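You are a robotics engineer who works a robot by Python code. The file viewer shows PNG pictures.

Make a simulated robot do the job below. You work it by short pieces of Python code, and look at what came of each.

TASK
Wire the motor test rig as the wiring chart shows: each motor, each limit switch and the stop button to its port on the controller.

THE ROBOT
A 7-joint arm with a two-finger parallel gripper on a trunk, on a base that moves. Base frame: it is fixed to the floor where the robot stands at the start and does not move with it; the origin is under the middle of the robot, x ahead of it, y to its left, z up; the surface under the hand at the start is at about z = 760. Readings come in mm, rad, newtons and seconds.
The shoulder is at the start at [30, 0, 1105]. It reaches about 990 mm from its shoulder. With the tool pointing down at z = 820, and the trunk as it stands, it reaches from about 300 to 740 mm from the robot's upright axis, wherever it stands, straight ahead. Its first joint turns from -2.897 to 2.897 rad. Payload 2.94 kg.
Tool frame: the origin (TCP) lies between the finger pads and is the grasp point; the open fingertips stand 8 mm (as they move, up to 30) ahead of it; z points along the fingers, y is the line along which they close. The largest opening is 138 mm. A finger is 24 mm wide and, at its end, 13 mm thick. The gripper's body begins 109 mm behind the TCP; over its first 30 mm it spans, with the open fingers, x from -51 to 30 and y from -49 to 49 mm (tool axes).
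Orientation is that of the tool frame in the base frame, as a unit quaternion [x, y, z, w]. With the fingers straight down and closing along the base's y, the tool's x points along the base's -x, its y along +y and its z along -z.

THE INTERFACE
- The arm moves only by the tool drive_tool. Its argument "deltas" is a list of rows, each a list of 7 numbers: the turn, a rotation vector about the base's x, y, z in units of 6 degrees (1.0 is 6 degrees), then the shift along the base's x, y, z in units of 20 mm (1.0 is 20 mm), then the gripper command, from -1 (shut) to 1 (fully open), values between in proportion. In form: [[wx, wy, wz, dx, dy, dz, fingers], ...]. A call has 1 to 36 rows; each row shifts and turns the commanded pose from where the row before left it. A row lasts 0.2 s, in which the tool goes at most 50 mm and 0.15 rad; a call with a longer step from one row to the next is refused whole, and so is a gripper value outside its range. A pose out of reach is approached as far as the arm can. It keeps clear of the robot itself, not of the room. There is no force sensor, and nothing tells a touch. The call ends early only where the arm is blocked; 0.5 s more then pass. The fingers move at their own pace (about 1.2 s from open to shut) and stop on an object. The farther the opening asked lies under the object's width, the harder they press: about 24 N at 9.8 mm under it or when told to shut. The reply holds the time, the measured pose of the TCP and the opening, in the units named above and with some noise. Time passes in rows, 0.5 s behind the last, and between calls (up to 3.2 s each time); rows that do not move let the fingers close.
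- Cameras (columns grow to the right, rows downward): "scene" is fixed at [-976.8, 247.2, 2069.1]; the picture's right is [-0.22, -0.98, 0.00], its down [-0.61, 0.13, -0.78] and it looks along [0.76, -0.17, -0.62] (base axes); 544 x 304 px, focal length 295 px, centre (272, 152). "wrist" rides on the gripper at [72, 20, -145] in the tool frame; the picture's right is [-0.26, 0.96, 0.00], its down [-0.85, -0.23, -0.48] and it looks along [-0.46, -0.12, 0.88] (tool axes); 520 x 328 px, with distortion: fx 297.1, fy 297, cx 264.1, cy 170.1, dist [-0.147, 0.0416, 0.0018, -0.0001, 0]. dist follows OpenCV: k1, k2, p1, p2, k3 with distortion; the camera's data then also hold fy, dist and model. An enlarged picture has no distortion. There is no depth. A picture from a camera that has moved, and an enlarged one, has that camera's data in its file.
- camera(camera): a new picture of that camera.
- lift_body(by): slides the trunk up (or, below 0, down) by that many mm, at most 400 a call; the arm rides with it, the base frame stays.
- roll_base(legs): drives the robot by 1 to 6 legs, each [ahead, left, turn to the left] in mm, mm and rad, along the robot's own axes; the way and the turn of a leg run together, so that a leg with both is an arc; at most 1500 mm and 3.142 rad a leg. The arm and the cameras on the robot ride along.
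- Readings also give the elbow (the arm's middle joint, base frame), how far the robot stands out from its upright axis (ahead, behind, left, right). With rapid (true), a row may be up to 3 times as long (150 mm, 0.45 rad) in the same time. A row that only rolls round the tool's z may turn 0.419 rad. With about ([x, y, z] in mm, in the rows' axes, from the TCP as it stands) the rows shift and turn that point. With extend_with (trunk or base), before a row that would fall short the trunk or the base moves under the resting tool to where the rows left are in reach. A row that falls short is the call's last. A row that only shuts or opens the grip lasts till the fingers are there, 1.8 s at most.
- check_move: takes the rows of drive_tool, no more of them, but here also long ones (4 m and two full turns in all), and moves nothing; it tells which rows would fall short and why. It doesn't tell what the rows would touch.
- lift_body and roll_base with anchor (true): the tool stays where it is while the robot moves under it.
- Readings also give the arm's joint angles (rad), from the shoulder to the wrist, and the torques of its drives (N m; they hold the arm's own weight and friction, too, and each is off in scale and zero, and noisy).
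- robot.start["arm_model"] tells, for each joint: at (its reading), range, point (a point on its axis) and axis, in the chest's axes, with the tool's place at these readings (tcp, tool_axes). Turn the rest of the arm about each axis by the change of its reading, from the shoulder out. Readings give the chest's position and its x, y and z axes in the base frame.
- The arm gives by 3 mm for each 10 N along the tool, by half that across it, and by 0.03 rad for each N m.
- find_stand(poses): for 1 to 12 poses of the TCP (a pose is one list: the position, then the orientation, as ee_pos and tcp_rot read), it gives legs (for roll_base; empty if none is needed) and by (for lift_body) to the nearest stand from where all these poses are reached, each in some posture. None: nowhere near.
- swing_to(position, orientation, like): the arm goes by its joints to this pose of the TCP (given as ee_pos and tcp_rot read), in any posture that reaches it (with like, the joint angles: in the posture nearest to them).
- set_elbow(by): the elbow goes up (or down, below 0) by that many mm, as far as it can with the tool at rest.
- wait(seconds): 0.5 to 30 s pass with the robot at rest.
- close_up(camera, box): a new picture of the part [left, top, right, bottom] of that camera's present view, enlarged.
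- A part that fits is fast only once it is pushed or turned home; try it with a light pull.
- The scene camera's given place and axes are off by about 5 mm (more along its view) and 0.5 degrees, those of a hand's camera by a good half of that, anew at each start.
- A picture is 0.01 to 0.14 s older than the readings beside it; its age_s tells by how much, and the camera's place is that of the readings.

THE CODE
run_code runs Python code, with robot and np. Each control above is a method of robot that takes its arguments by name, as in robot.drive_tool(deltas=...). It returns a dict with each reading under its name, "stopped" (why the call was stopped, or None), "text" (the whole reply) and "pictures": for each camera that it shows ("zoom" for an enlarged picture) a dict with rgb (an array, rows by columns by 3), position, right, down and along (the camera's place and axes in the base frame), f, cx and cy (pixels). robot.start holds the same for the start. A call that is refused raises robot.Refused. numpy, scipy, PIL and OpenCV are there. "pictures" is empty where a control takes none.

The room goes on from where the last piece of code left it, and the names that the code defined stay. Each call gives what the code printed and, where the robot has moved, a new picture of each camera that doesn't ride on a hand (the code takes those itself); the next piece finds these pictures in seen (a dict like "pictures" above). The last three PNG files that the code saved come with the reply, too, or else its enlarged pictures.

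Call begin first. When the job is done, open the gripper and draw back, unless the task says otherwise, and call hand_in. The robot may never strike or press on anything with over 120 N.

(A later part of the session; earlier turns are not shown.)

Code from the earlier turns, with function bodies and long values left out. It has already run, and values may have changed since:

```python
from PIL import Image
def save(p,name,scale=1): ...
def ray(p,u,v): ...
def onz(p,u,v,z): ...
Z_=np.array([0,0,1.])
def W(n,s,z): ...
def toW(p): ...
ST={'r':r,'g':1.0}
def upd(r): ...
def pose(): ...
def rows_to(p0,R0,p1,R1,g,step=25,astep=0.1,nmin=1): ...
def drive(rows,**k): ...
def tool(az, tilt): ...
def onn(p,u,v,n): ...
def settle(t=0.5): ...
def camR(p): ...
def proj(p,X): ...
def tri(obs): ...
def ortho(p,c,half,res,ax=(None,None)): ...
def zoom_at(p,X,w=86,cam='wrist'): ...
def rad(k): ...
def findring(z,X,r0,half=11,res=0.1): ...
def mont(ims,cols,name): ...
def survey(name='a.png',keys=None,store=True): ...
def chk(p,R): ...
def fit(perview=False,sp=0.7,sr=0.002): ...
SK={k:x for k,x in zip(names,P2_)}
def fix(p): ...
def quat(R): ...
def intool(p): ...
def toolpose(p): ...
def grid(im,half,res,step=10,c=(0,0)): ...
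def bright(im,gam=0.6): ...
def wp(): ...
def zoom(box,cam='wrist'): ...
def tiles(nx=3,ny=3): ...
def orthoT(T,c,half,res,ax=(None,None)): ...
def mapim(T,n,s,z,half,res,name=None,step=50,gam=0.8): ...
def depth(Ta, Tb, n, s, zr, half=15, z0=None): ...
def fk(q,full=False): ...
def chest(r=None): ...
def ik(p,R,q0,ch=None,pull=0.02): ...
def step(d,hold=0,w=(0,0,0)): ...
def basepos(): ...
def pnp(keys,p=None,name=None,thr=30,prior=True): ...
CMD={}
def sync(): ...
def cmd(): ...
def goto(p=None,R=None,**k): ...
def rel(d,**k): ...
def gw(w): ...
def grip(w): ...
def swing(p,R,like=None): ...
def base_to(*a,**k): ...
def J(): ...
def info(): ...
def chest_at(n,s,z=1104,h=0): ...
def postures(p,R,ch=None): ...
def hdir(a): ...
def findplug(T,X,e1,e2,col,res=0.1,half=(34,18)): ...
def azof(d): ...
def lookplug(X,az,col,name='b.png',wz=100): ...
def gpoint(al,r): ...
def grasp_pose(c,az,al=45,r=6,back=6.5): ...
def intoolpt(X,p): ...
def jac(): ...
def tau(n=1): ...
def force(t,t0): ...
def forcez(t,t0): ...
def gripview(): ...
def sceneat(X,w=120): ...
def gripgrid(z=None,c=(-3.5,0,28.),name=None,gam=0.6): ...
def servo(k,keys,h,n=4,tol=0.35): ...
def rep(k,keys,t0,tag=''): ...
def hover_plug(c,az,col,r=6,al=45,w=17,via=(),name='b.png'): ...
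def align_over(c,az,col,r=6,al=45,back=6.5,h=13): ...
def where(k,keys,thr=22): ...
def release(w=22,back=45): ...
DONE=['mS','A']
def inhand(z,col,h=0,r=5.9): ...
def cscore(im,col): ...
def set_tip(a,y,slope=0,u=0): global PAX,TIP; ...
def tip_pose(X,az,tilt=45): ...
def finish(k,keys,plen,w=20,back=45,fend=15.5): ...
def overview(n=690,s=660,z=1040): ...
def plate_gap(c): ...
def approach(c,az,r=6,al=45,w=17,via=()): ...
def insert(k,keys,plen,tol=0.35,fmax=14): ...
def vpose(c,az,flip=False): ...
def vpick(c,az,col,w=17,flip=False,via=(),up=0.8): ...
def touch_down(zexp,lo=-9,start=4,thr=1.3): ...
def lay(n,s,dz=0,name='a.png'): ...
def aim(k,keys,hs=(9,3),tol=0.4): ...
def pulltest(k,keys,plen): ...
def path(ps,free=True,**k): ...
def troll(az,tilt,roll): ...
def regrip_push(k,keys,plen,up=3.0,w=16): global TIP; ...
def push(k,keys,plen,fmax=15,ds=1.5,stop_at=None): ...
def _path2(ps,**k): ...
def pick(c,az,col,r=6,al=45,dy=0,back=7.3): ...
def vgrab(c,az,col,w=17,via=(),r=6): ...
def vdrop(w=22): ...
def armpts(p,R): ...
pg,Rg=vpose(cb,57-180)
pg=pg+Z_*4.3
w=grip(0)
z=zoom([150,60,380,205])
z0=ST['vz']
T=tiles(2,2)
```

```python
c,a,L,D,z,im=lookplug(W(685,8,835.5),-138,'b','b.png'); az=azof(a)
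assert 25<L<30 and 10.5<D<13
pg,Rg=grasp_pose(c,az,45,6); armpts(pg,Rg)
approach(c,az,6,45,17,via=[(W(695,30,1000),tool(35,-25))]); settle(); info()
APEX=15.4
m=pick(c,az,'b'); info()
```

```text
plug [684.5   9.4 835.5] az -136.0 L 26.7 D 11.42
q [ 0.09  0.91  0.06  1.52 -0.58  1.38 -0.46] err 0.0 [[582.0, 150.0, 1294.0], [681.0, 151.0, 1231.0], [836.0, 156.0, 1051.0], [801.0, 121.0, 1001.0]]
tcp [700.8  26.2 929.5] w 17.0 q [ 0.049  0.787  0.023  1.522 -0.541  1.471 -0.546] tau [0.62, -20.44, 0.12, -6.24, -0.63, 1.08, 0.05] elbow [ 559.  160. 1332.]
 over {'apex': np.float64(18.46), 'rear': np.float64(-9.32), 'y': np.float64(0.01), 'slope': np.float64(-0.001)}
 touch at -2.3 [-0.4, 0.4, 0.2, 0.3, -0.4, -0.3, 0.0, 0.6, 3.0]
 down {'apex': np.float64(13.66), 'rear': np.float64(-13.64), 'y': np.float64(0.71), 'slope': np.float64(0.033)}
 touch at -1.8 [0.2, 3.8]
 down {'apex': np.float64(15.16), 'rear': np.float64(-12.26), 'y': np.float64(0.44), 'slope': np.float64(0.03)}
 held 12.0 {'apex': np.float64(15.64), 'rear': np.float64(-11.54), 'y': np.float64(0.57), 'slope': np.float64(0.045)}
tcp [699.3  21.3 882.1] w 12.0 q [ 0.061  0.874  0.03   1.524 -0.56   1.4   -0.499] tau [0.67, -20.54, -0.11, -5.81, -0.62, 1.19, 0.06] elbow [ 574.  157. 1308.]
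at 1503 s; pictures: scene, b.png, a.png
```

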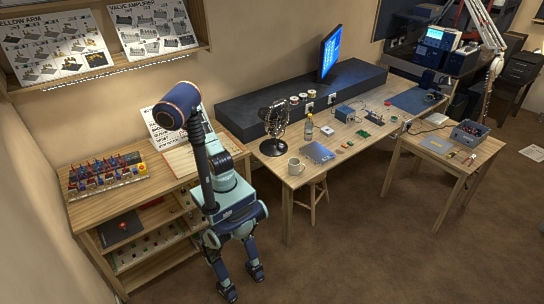

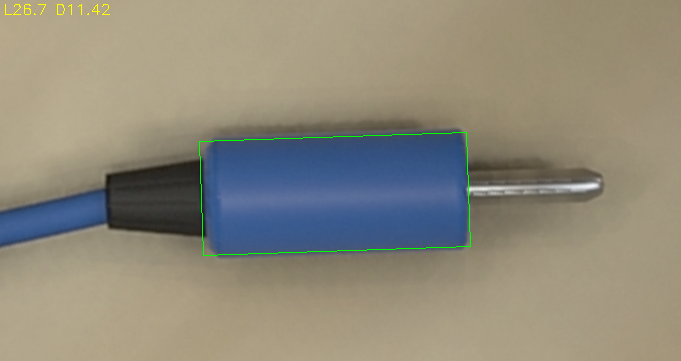

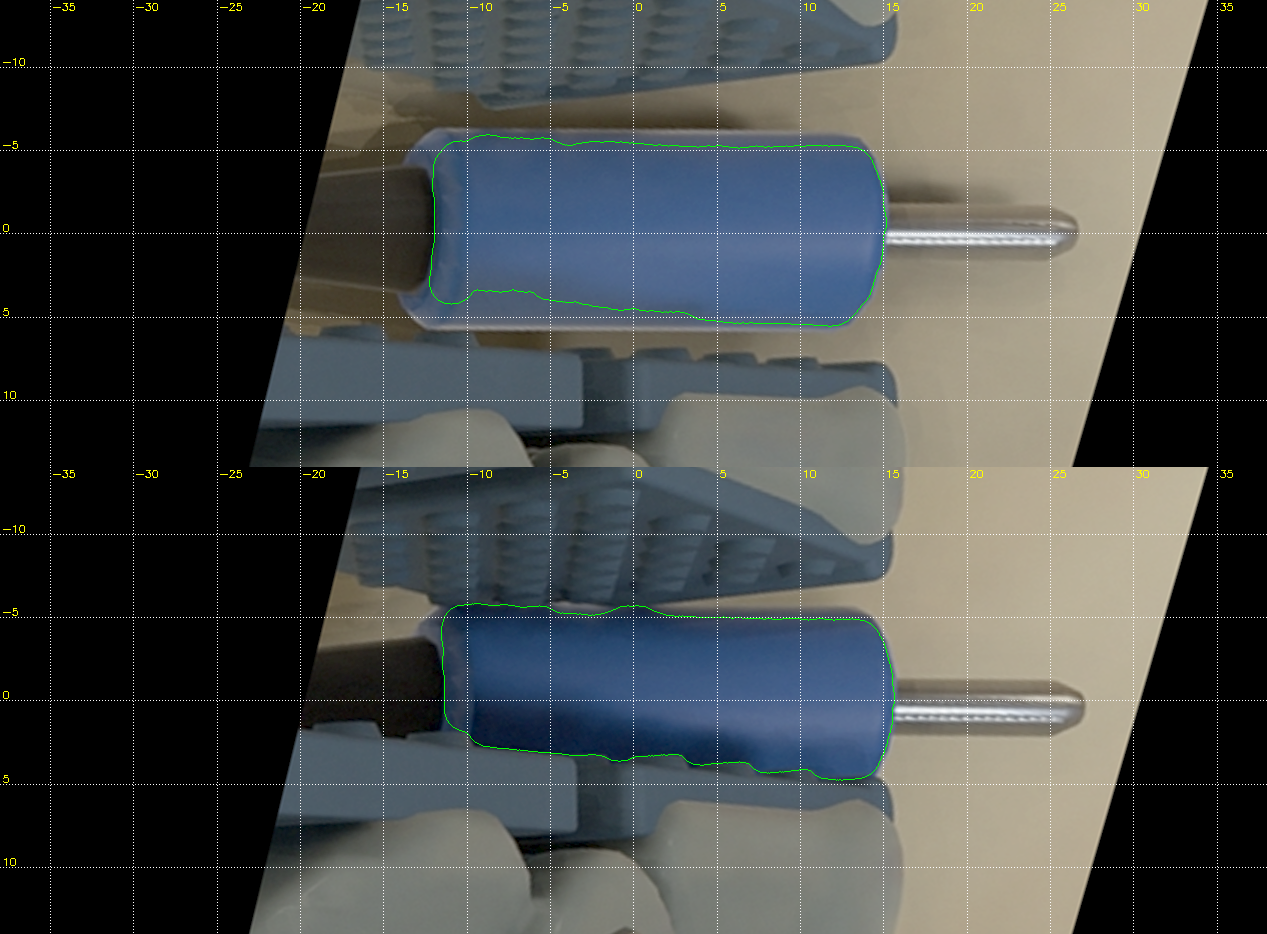

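```python
set_tip(26.85,0.55,0.012)
path([(W(660,70,890),tool(35,-45)),(W(650,120,930),tool(25,-42)),(W(670,120,1010),tool(20,-30)),(W(700,110,1120),tool(10,-15)),(W(710,100,1210),tool(0,-8)),(W(700,100,1280),tool(-20,-5))],step=10,astep=0.07); settle(1.5); info()
p=wp(); save(p,'a.png',2); save(sceneat(W(720,90,1000),140),'b.png',2)
```

```text
tcp [ 698.7  100.1 1280.5] w 12.0 q [ 0.161  0.237 -0.038  1.119  0.024  1.876  0.173] tau [0.5, -14.06, 0.51, -8.29, 0.05, 0.15, 0.05] elbow [ 393.  150. 1444.]
at 1517 s; pictures: scene, a.png, b.png
```

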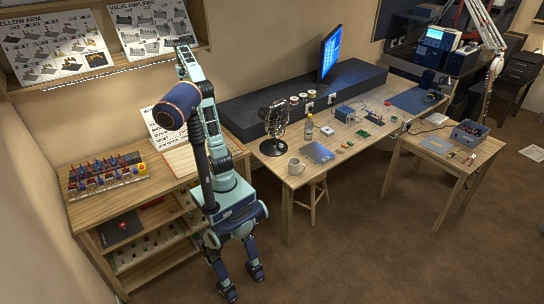

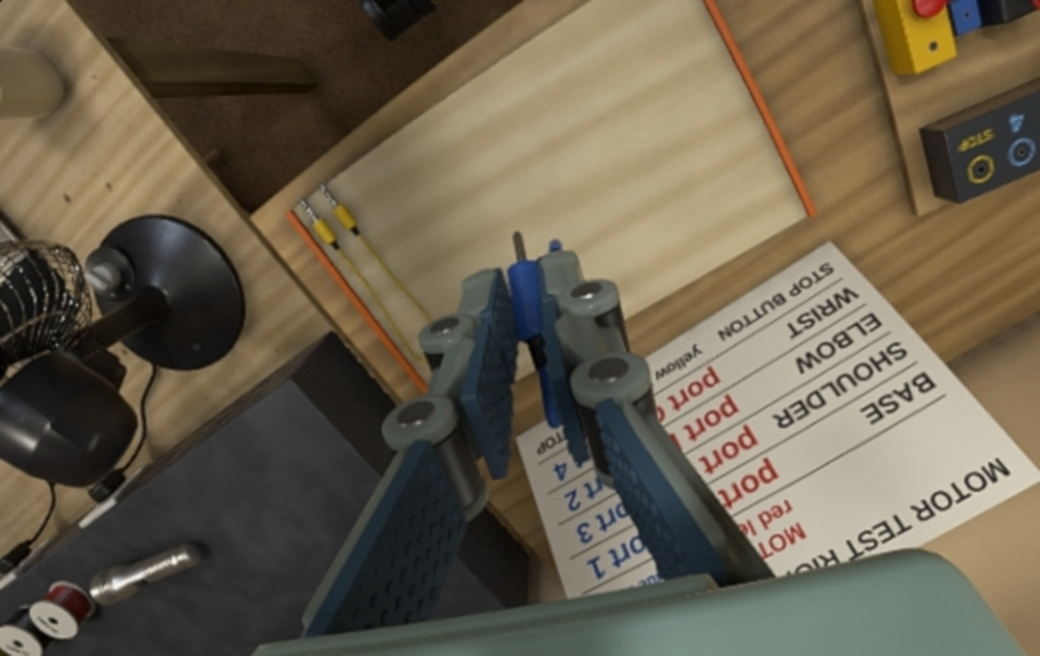

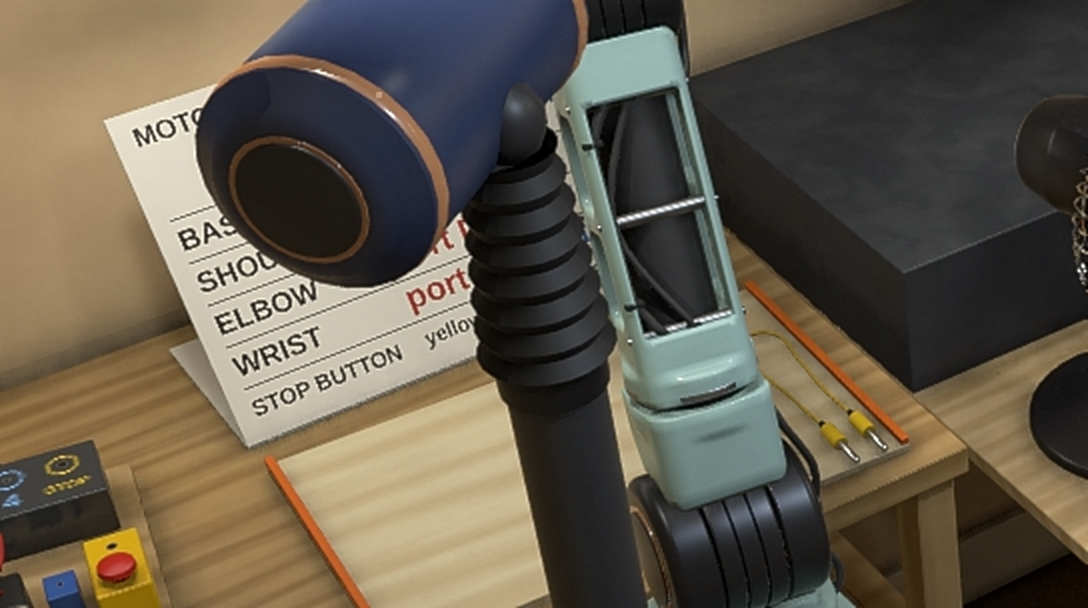

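```python
goto(W(625,190,1280),tool(-20,-10),step=10); base_to(245,420); info()
lay(620,580); info()
```

```text
base [245.453 422.214   0.03 ]
tcp [ 624.   445.1 1281.3] w 12.0 q [0.044 0.051 0.037 1.363 0.068 1.894 0.375] tau [0.69, -10.88, 0.37, -8.31, 0.14, 0.28, 0.05] elbow [ 330.  423. 1460.]
tcp [ 639.1  720.7 1059.2] w 12.0 q [-0.407  0.339  0.283  1.63  -0.03   1.241  0.887] tau [0.66, -15.61, 1.45, -8.61, 0.14, 0.07, 0.05] elbow [ 410.  496. 1430.]
at 1538 s; pictures: scene, a.png
```

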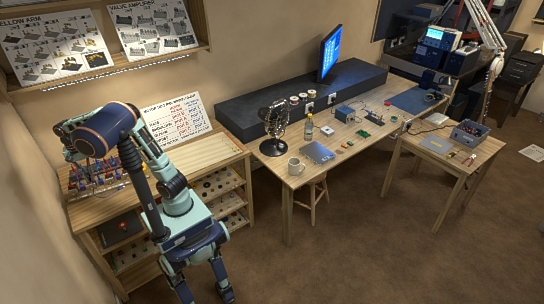

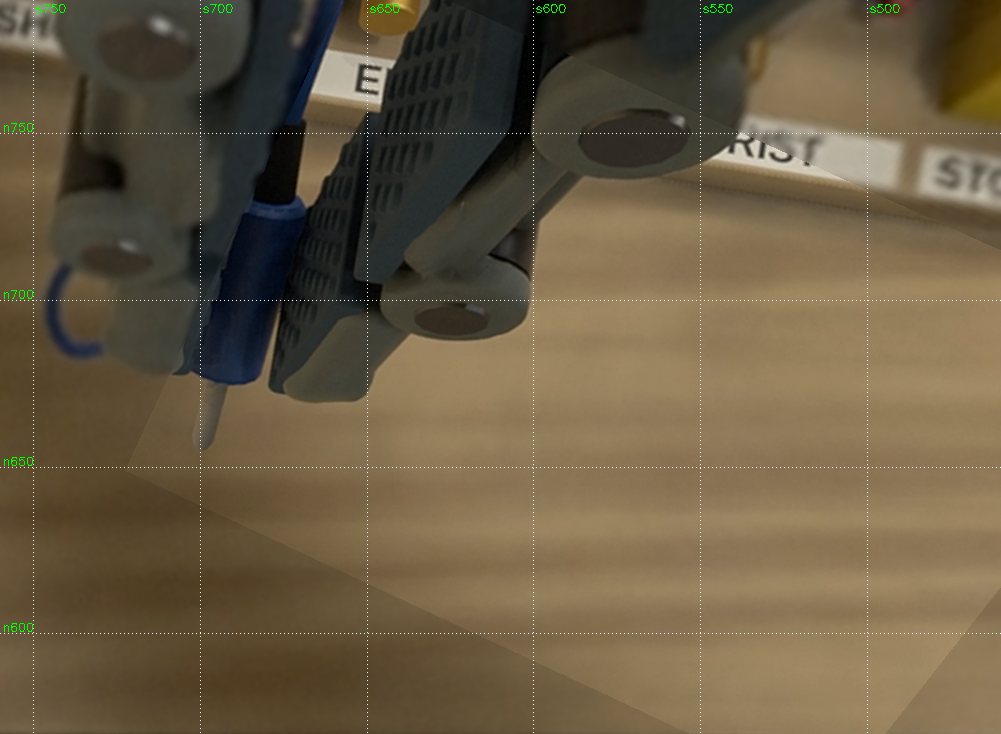

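```python
save(sceneat(W(690,680,860),90),'b.png',2)
goto(W(630,640,1060),tool(-10,-5),step=8); settle(1.0); p=wp(); save(p,'c.png',2); z=zoom_at(p,W(690,690,828),170); mapim([p,z],700,680,828,(150,110),0.3,'a.png')
```

```text
at 1543 s; pictures: scene, b.png, c.png, a.png
```

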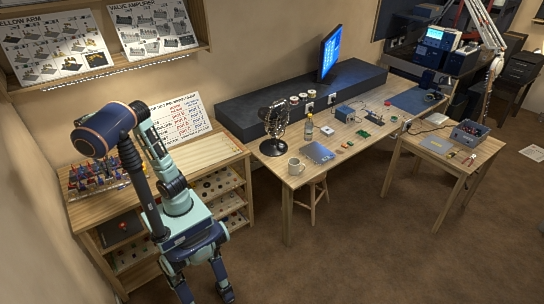

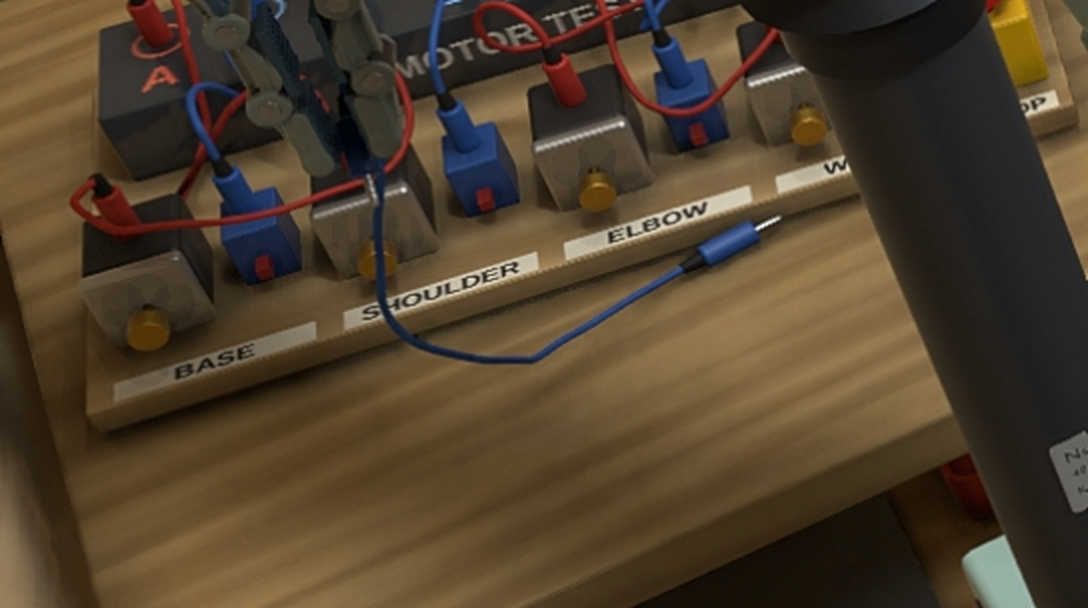

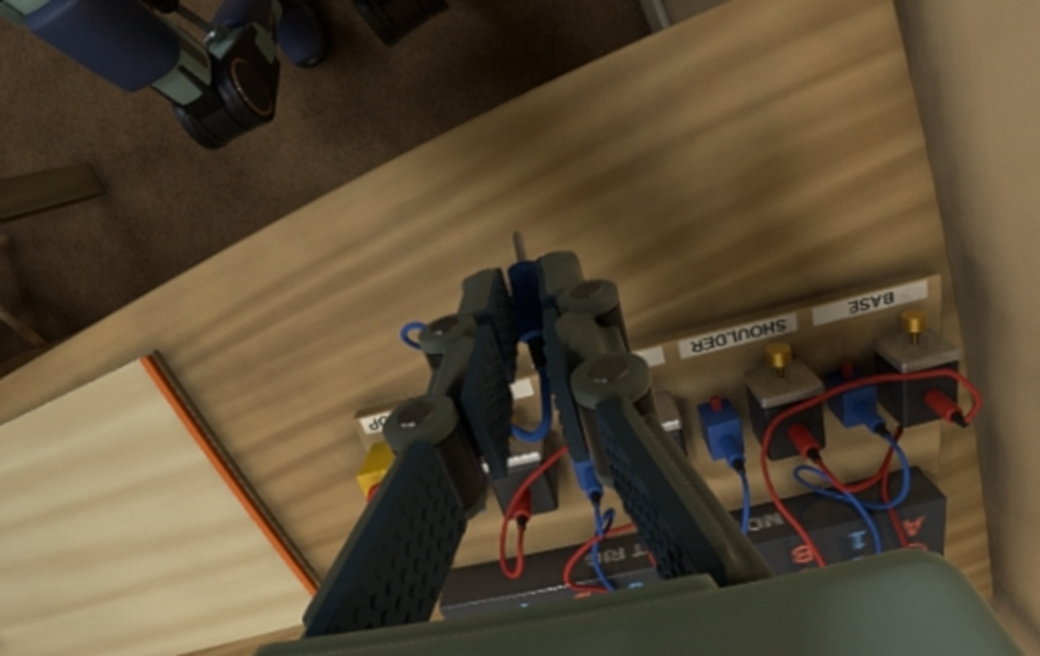

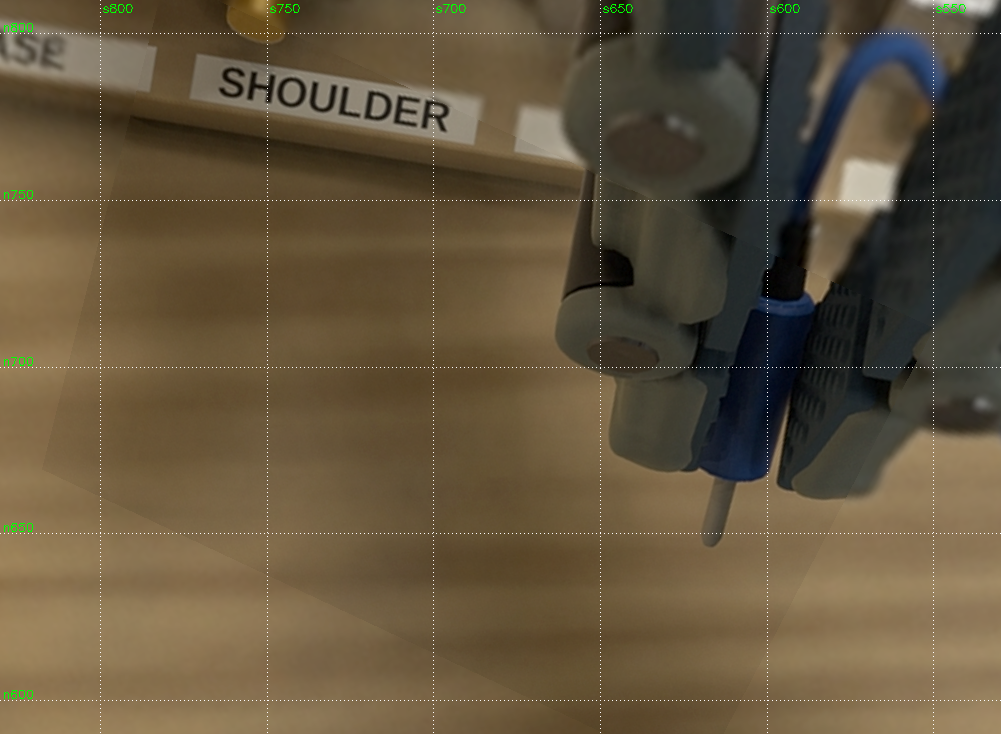

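```python
path([(W(600,680,1110),tool(-10,-8)),(W(585,730,1130),tool(-10,-8)),(W(580,770,1140),tool(-10,-8))],step=7); settle(1.0)
p=wp(); save(p,'c.png',2); save(sceneat(W(690,680,860),90),'b.png',2); z=zoom_at(p,W(690,660,828),170); mapim([p,z],700,660,828,(150,110),0.3,'a.png'); info()
```

```text
tcp [ 579.4  768.4 1137.9] w 12.0 q [-0.49   0.288  0.344  1.482  0.019  1.463  1.023] tau [0.7, -14.76, 1.48, -8.53, 0.23, 0.1, 0.03] elbow [ 388.  497. 1435.]
at 1549 s; pictures: scene, c.png, b.png, a.png
```

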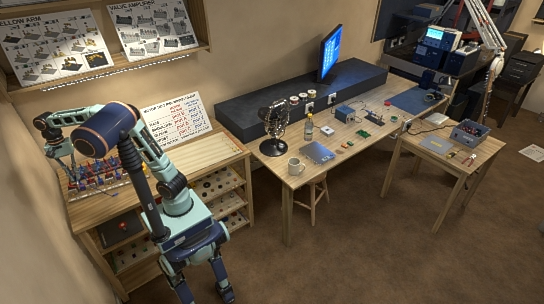

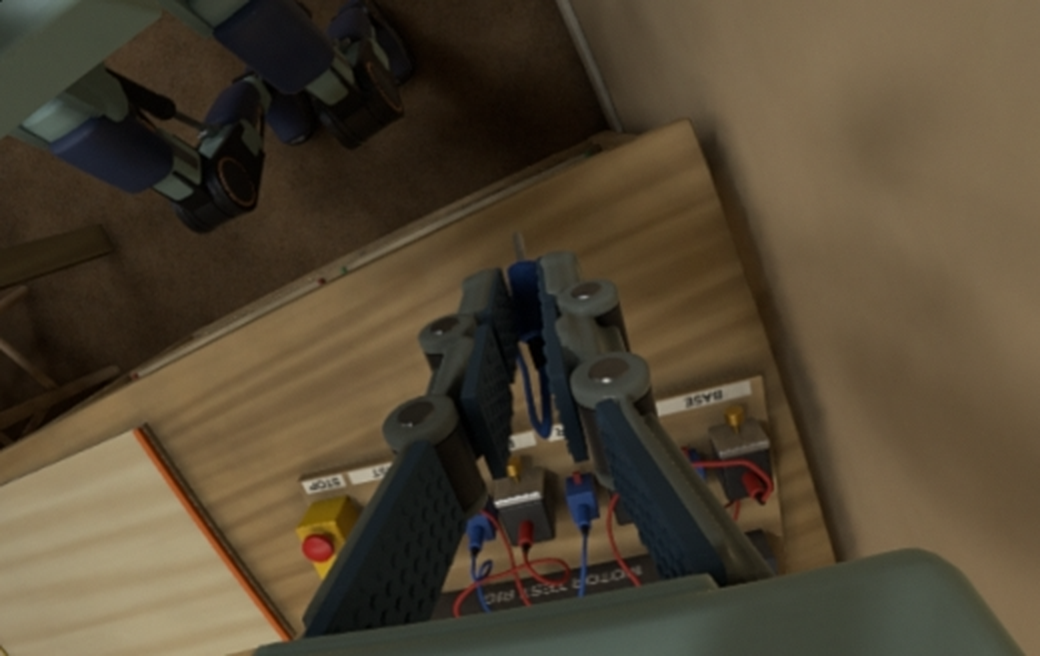

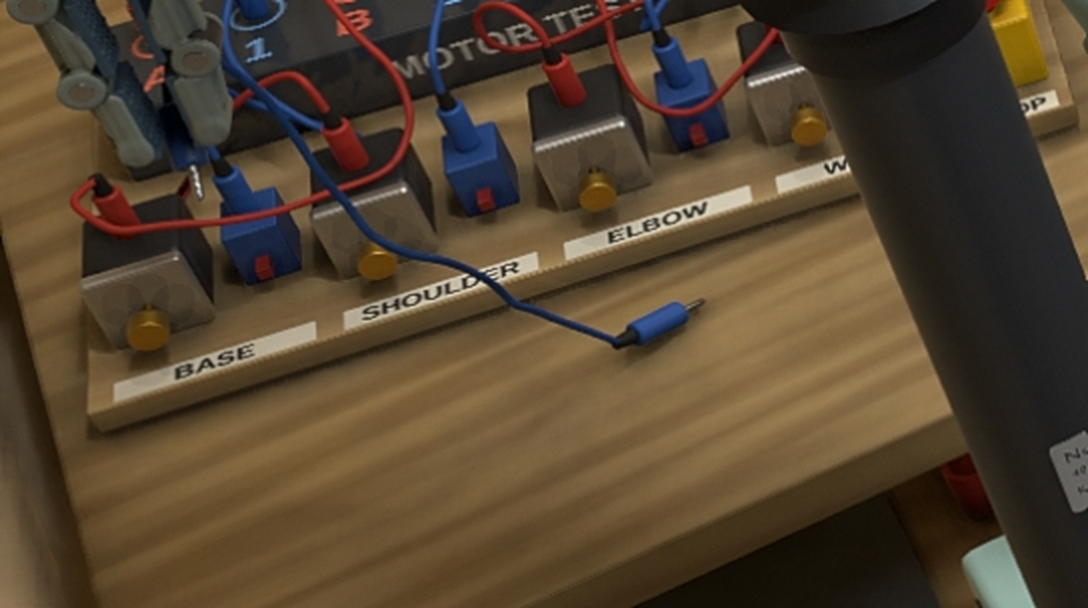

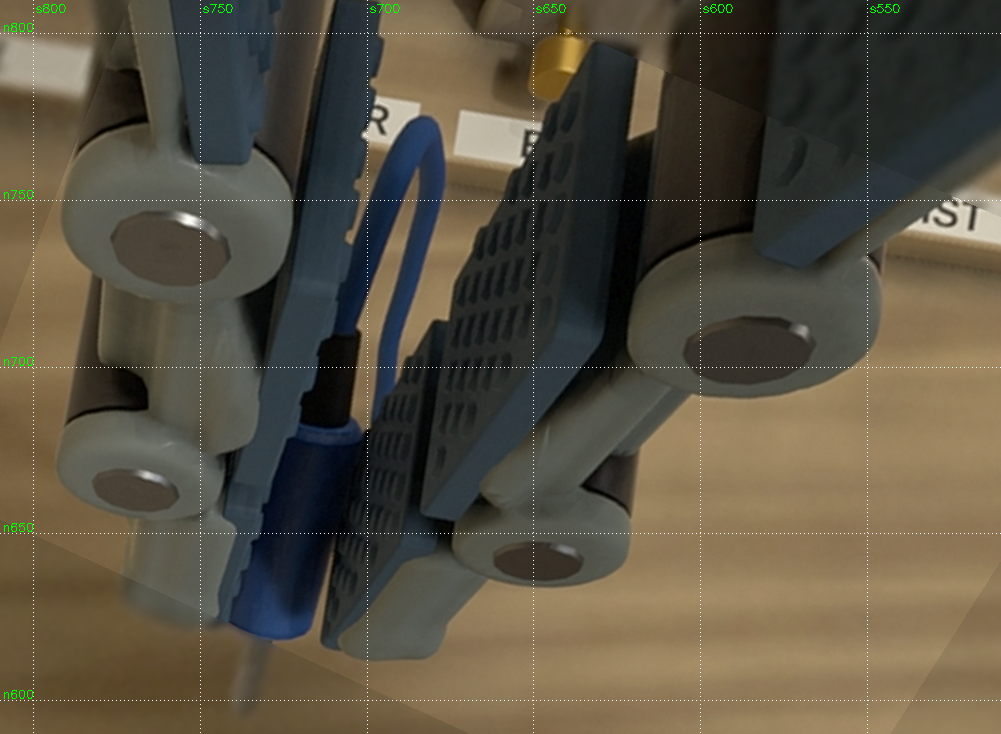

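```python
path([(W(590,720,1200),tool(-15,-10)),(W(600,660,1280),tool(-20,-12))],step=9); settle(1.0)
goto(W(595,540,1280),tool(-20,-12),step=9); settle(1.0)
lay(590,530); info(); save(sceneat(W(690,600,860),90),'b.png',2)
```

```text
tcp [ 608.5  669.1 1060.6] w 12.0 q [-0.342  0.188  0.262  1.827  0.012  1.19   0.801] tau [0.9, -12.75, 0.91, -8.67, 0.07, 0.07, 0.03] elbow [ 367.  466. 1451.]
at 1576 s; pictures: scene, a.png, b.png
```

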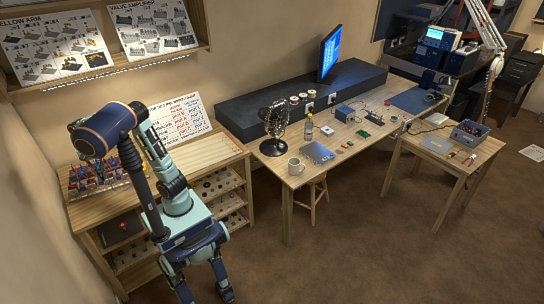

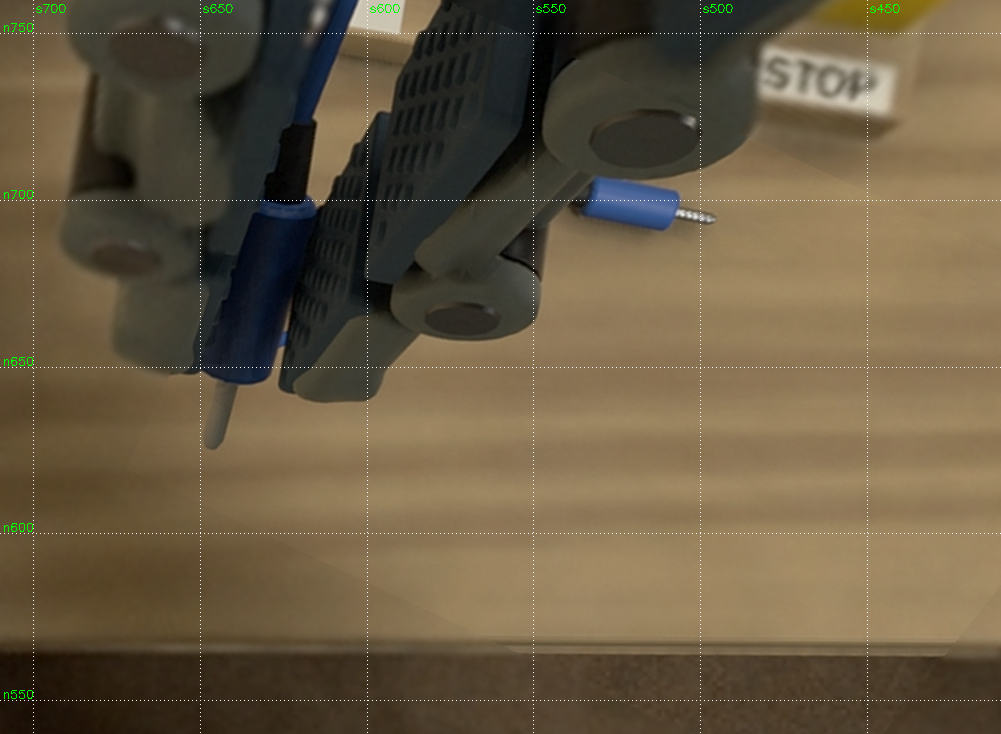

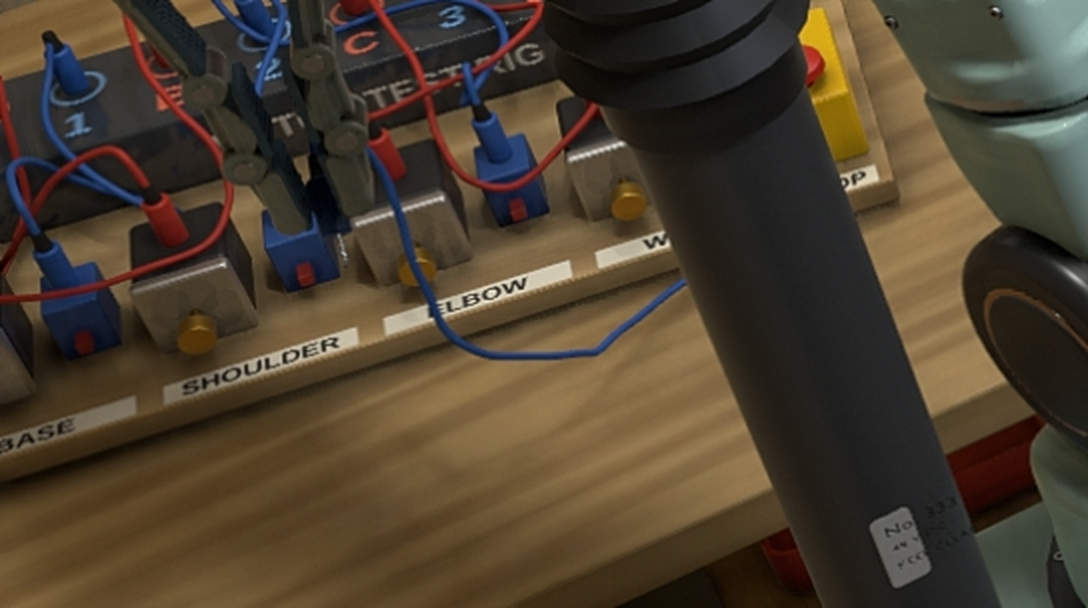

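```python
path([(W(580,670,1110),tool(-10,-8)),(W(560,672,1140),tool(-10,-8))],step=7); settle(0.5); save(sceneat(W(690,600,860),90),'b.png',2)
path([(W(630,620,1080),tool(-15,0)),(W(680,560,1035),tool(-16,14)),(W(735,522,1000),tool(-15,35)),tip_pose(SK['sW']+Z_*65,-14)],step=9,astep=0.06); settle(1.0)
save(wp(),'a.png',2); info()
```

```text
tcp [777.7 507.4 978.3] w 12.0 q [-0.394  0.241 -0.016  2.314 -1.74   0.454  2.244] tau [0.65, -12.84, 0.3, -6.9, -0.44, 0.85, 0.04] elbow [ 387.  472. 1442.]
at 1590 s; pictures: scene, b.png, a.png
```

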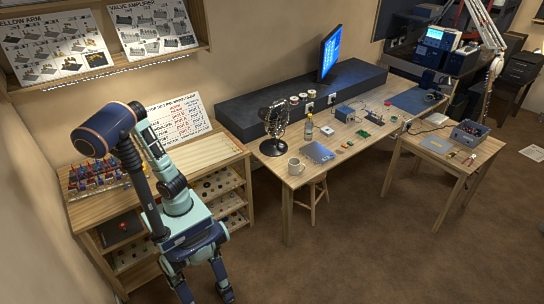

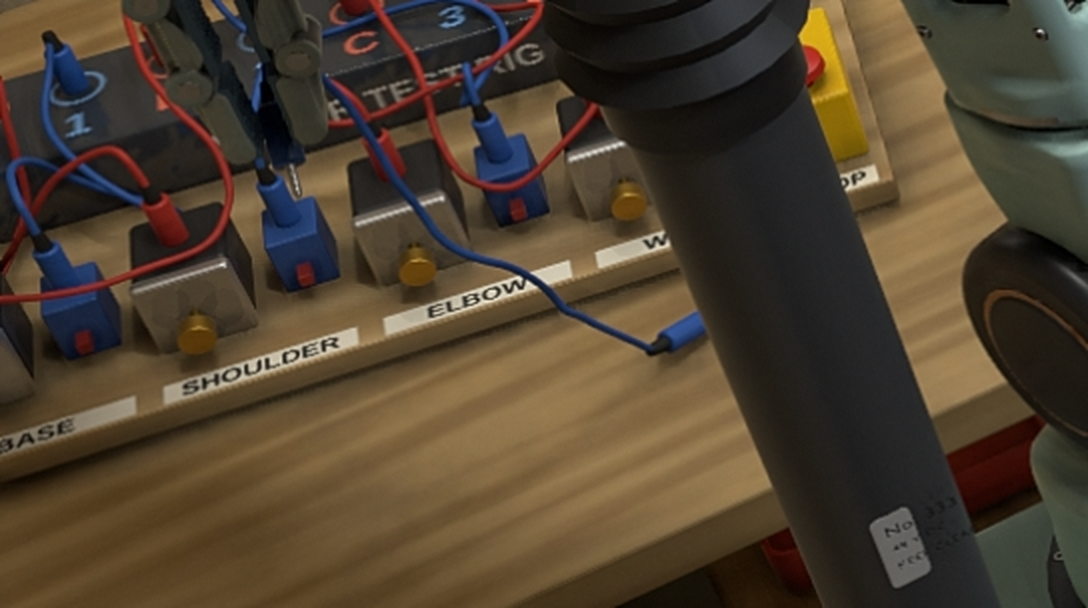

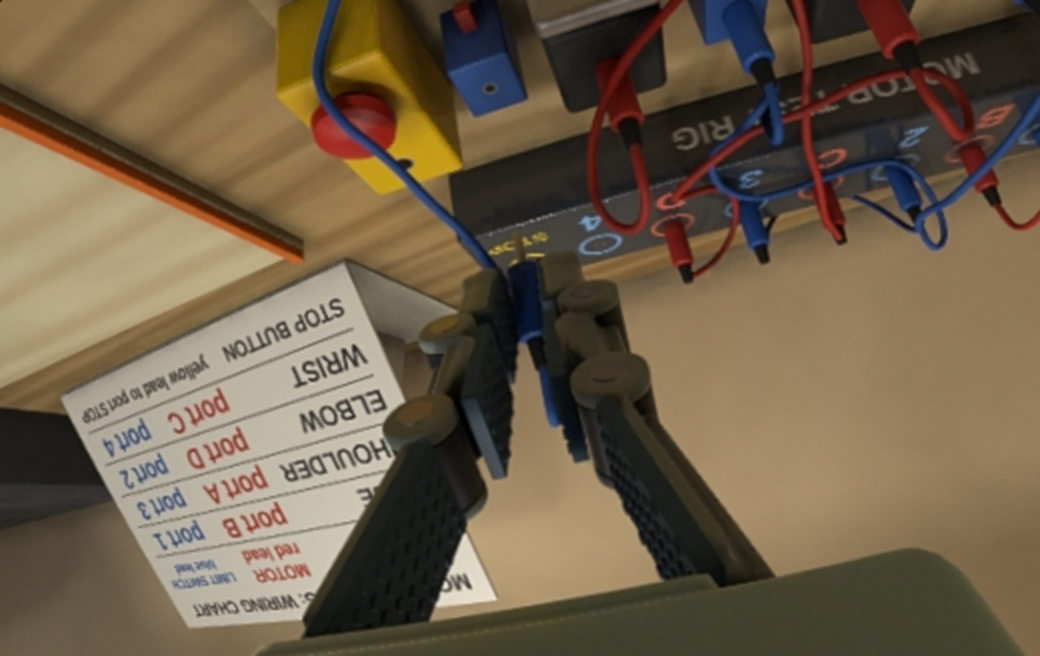

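```python
goto(*tip_pose(SK['sW']+Z_*25,-14),step=6); settle(0.8); save(wp(),'a.png',2); gripgrid(name='c.png'); info(); print(pnp(['sW','4','STOP','stop'],thr=22)[2]); save(sceneat(W(790,480,890),50),'b.png',2)
```

```text
tcp [777.  507.  938.5] w 12.0 q [-0.368  0.344  0.01   2.334 -1.972  0.494  2.501] tau [0.63, -13.82, 0.36, -6.37, -0.36, 1.08, 0.04] elbow [ 419.  483. 1428.]
{'sW': 0.01, 'stop': 0.01}
at 1592 s; pictures: scene, a.png, c.png, b.png
```

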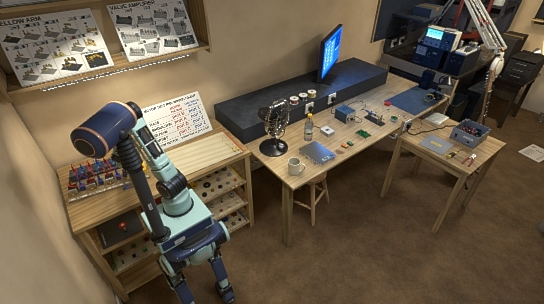

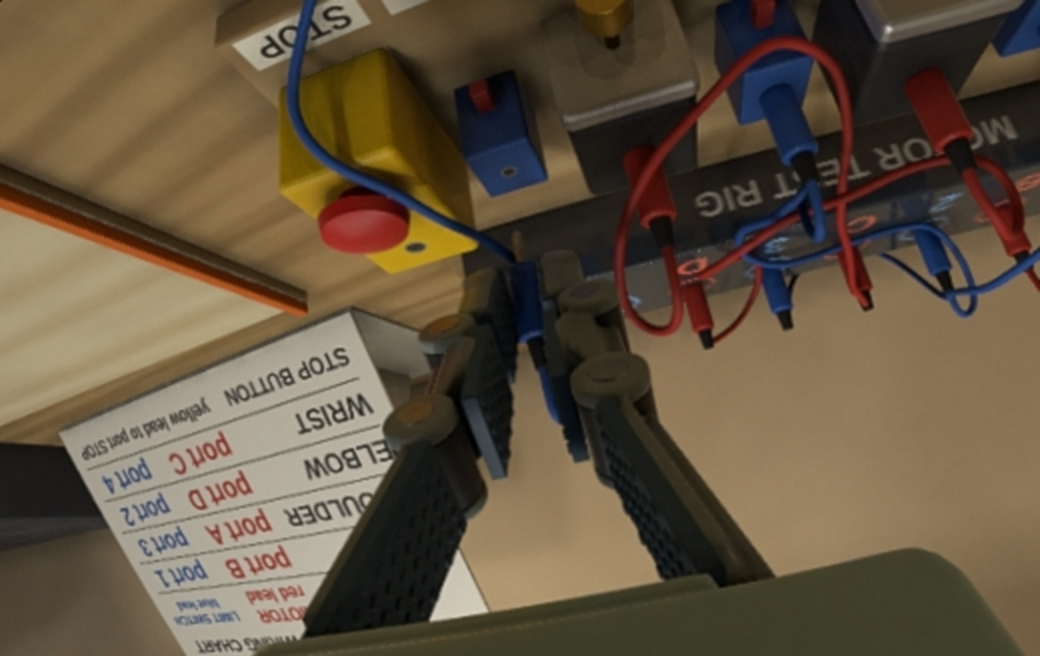

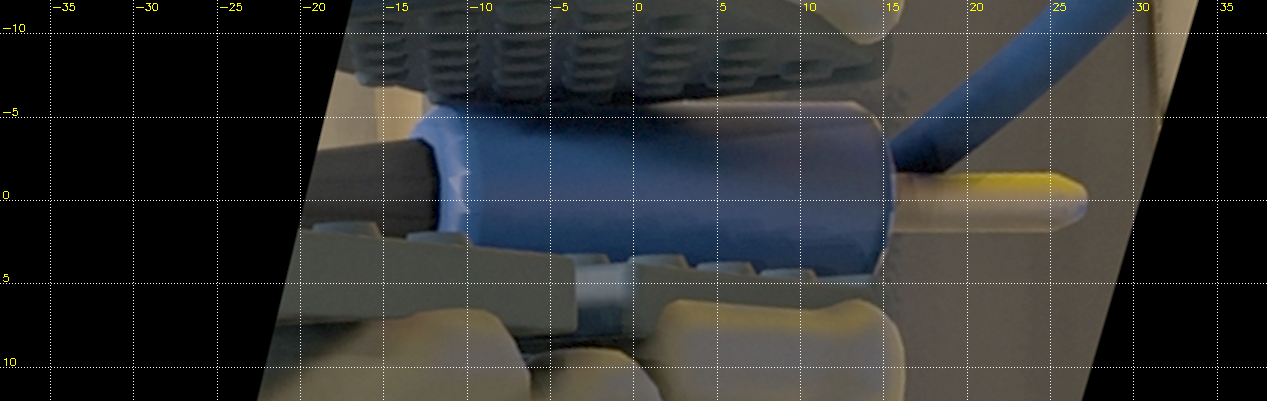

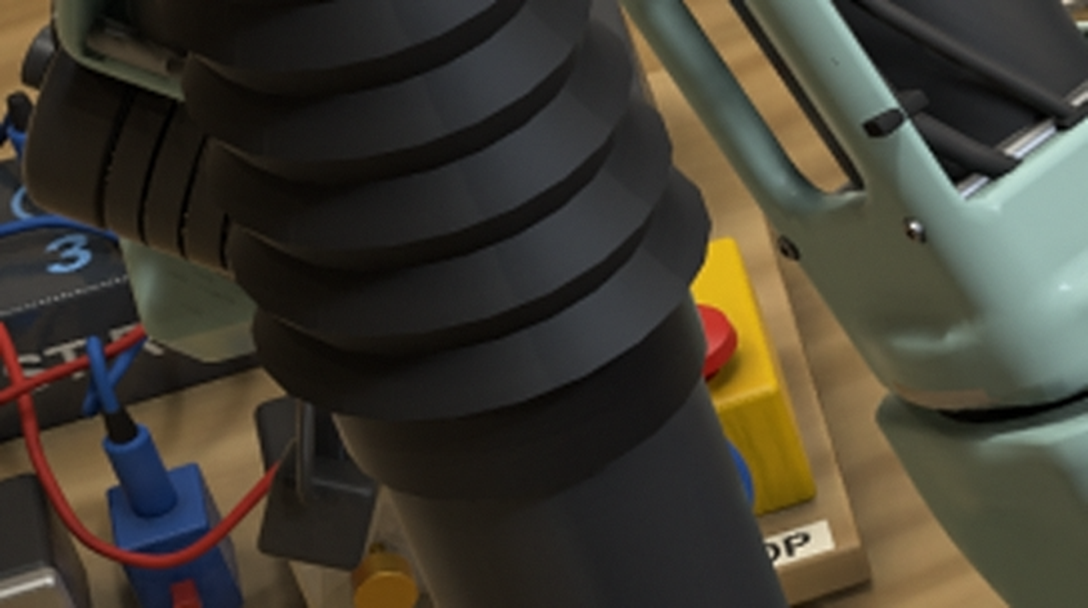

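```python
set_tip(26.95,0.2,0.0)
KS=['sW','stop','4','STOP']
d=aim('sW',KS,tol=0.35); info(); p=wp(); save(p,'a.png',2); Image.fromarray(bright(zoom_at(p,SK['sW']+Z_*8,90)['rgb'])).resize((1040,654)).save('b.png')
```

```text
start [-0.7  -1.07 24.68] {'sW': 0.01, 'stop': 0.01}
  h 9 [ 1.23  0.43 11.16] 2 True 0.0
  h 9 [0.39 0.33 9.15] 2 True 0.01
  h 3 [0.13 0.09 3.37] 2 True 0.01
tcp [777.5 508.7 917.5] w 12.0 q [-0.349  0.408  0.035  2.334 -2.068  0.531  2.608] tau [1.0, -13.84, 0.66, -5.26, -0.36, 1.24, 0.08] elbow [ 436.  489. 1420.]
at 1594 s; pictures: scene, a.png, b.png
```

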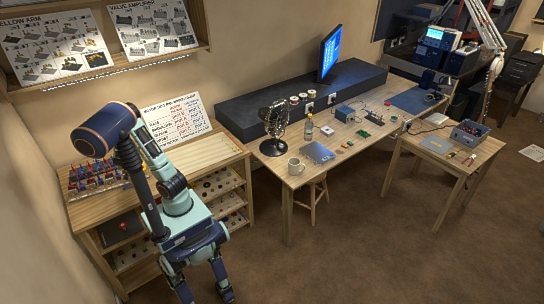

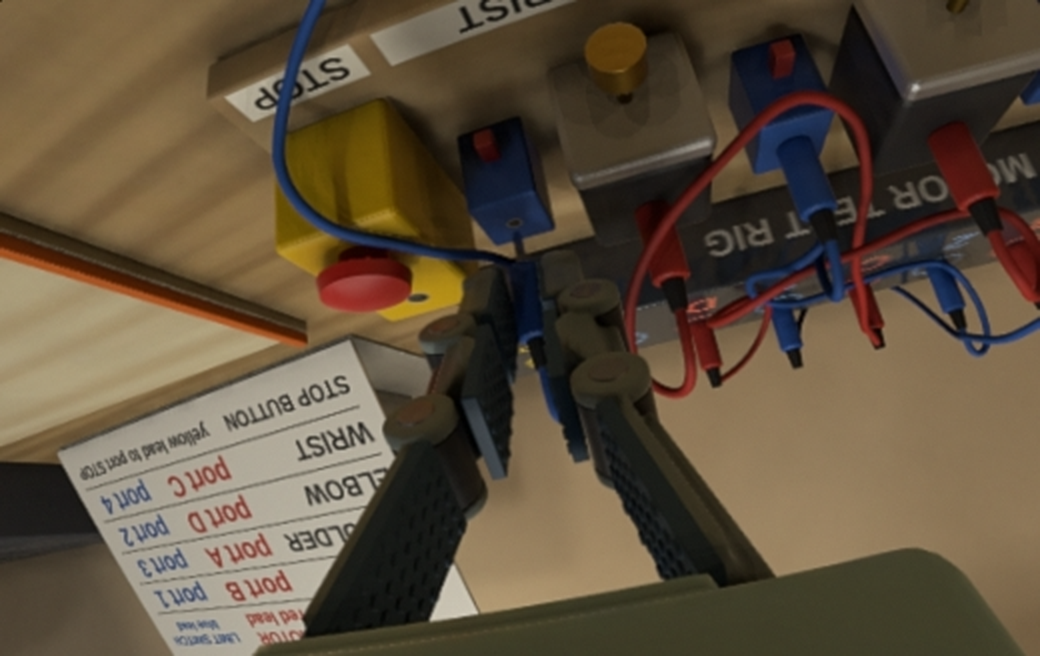

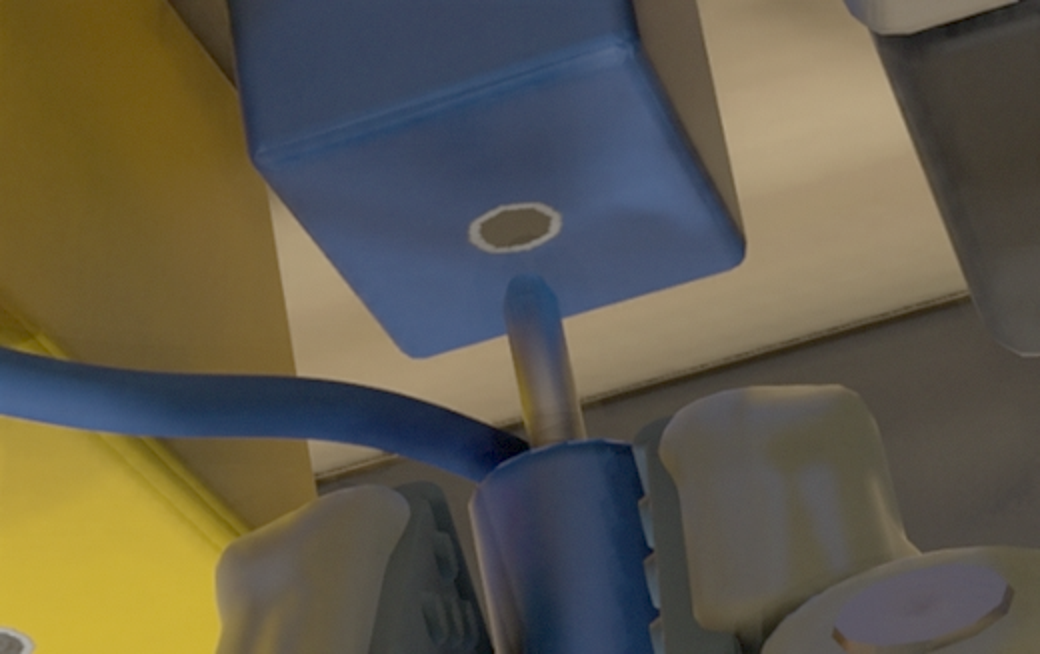

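```python
ok=push('sW',KS,14,fmax=14); print(ok); info(); p=wp(); save(p,'a.png',2); Image.fromarray(bright(zoom_at(p,SK['sW']+Z_*8,90)['rgb'])).resize((1040,654)).save('b.png'); gripgrid(name='c.png')
```

```text
limit
(0.3 -0.0 2.2|0N 1) (0.7 -0.4 0.6|0N 1) (0.4 -0.4 0.2|0N 1) (0.6 -0.5 -0.8|-0N 1) (-0.2 -0.1 -2.0|0N 1) (0.0 -0.1 -2.9|2N 1) (0.5 -0.5 -4.2|3N 1) (-0.5 0.1 -4.4|4N 1) (0.1 -0.1 -6.9|4N 1) (0.1 -0.3 -7.7|5N 0) (0.0 0.8 -7.5|7N 0) (0.2 -1.2 -9.1|7N 0) (1.0 1.0 -9.1|11N 0) (1.4 0.6 -8.0|12N 0) (1.5 0.6 -8.1|13N 0) (1.1 0.7 -12.0|13N 0) (-0.1 -1.0 -13.2|15N 0) (-0.0 -1.0 -13.2|16N 0) (0.2 -0.8 -13.3|18N 0)
False
tcp [775.6 508.8 901.4] w 12.0 q [-0.328  0.469  0.065  2.34  -2.161  0.593  2.716] tau [0.75, -5.75, 1.89, -0.51, 0.19, -2.17, 0.04] elbow [ 457.  493. 1408.]
at 1603 s; pictures: scene, a.png, b.png, c.png
```

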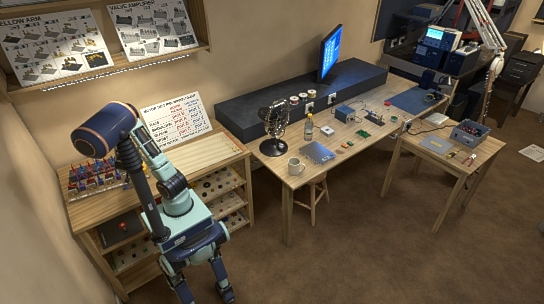

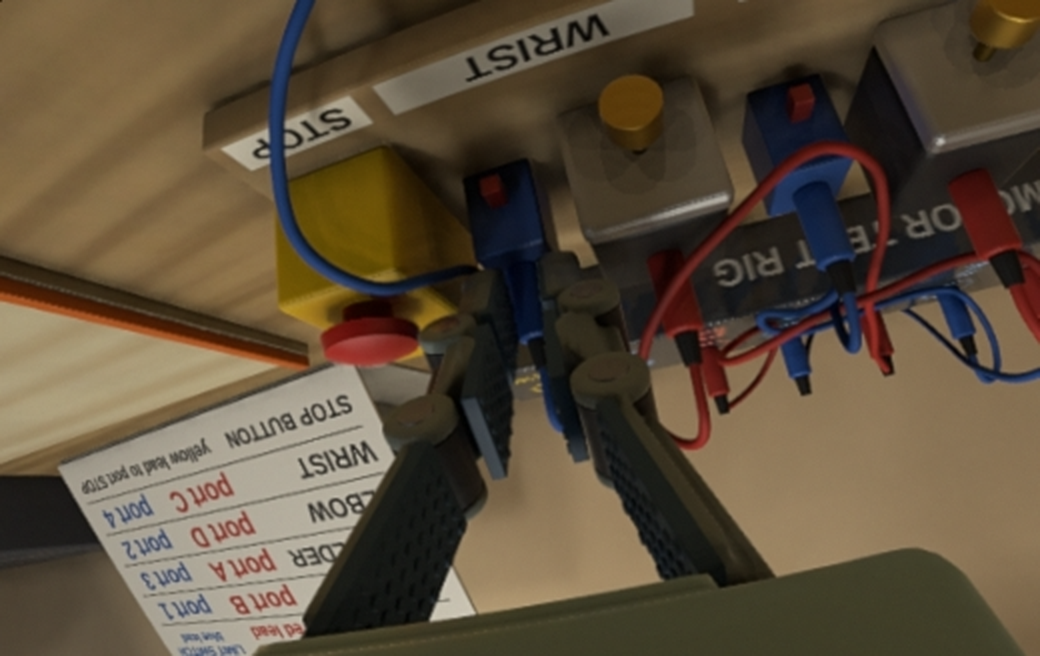

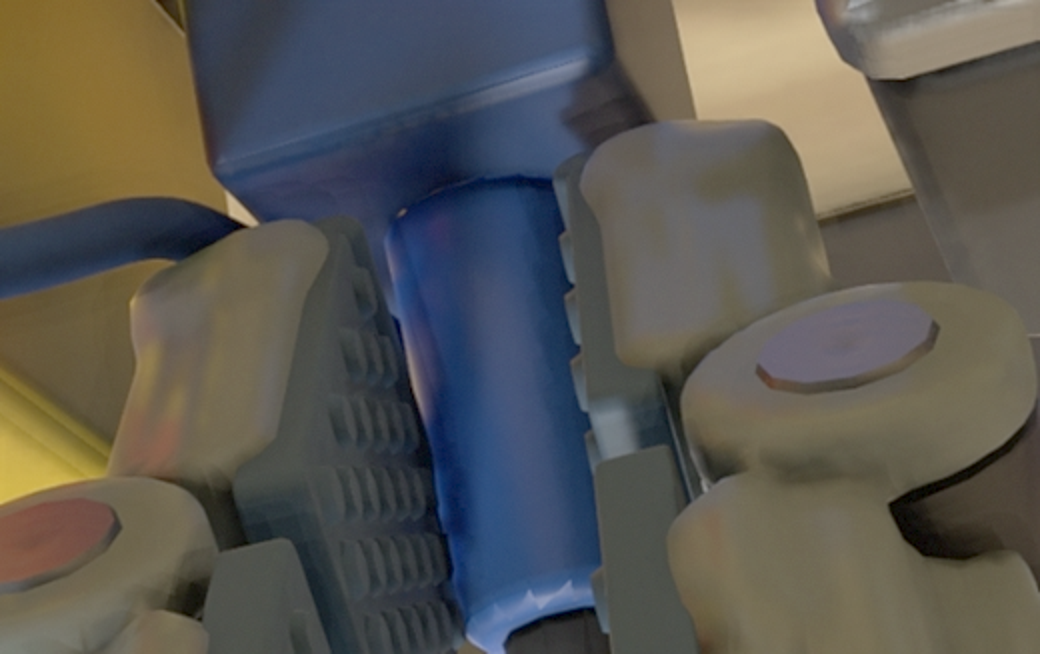

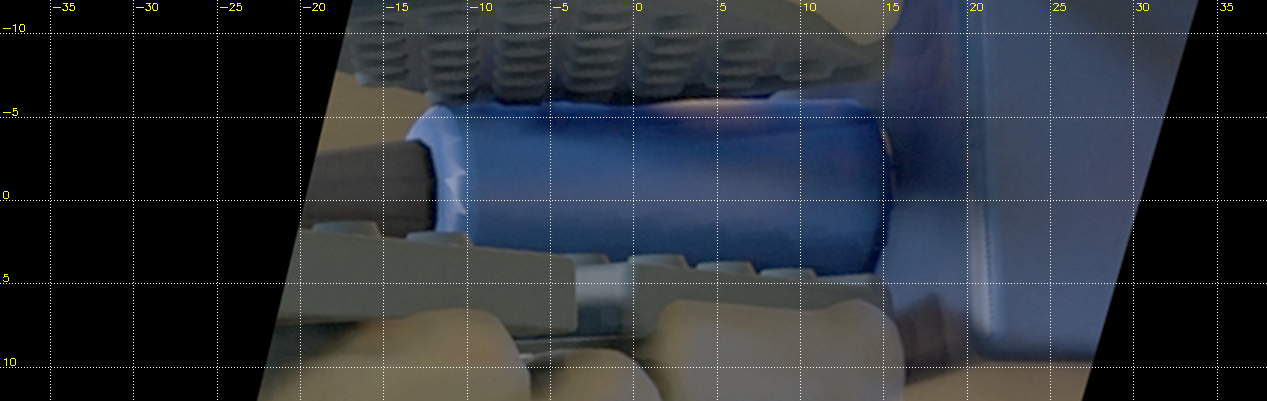

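```python
pulltest('sW',KS,14); g2=gripgrid(); g=release(17,45); DONE.append('sW')
p=wp(); Image.fromarray(bright(zoom_at(p,SK['sW']+Z_*15,100)['rgb'])).resize((1040,654)).save('a.png'); save(p,'b.png',2); Image.fromarray(g2).save('c.png')
```

```text
 pull -2.4 N: depth -13.29 -> -13.82
 rest 4.3
at 1608 s; pictures: scene, a.png, b.png, c.png
```

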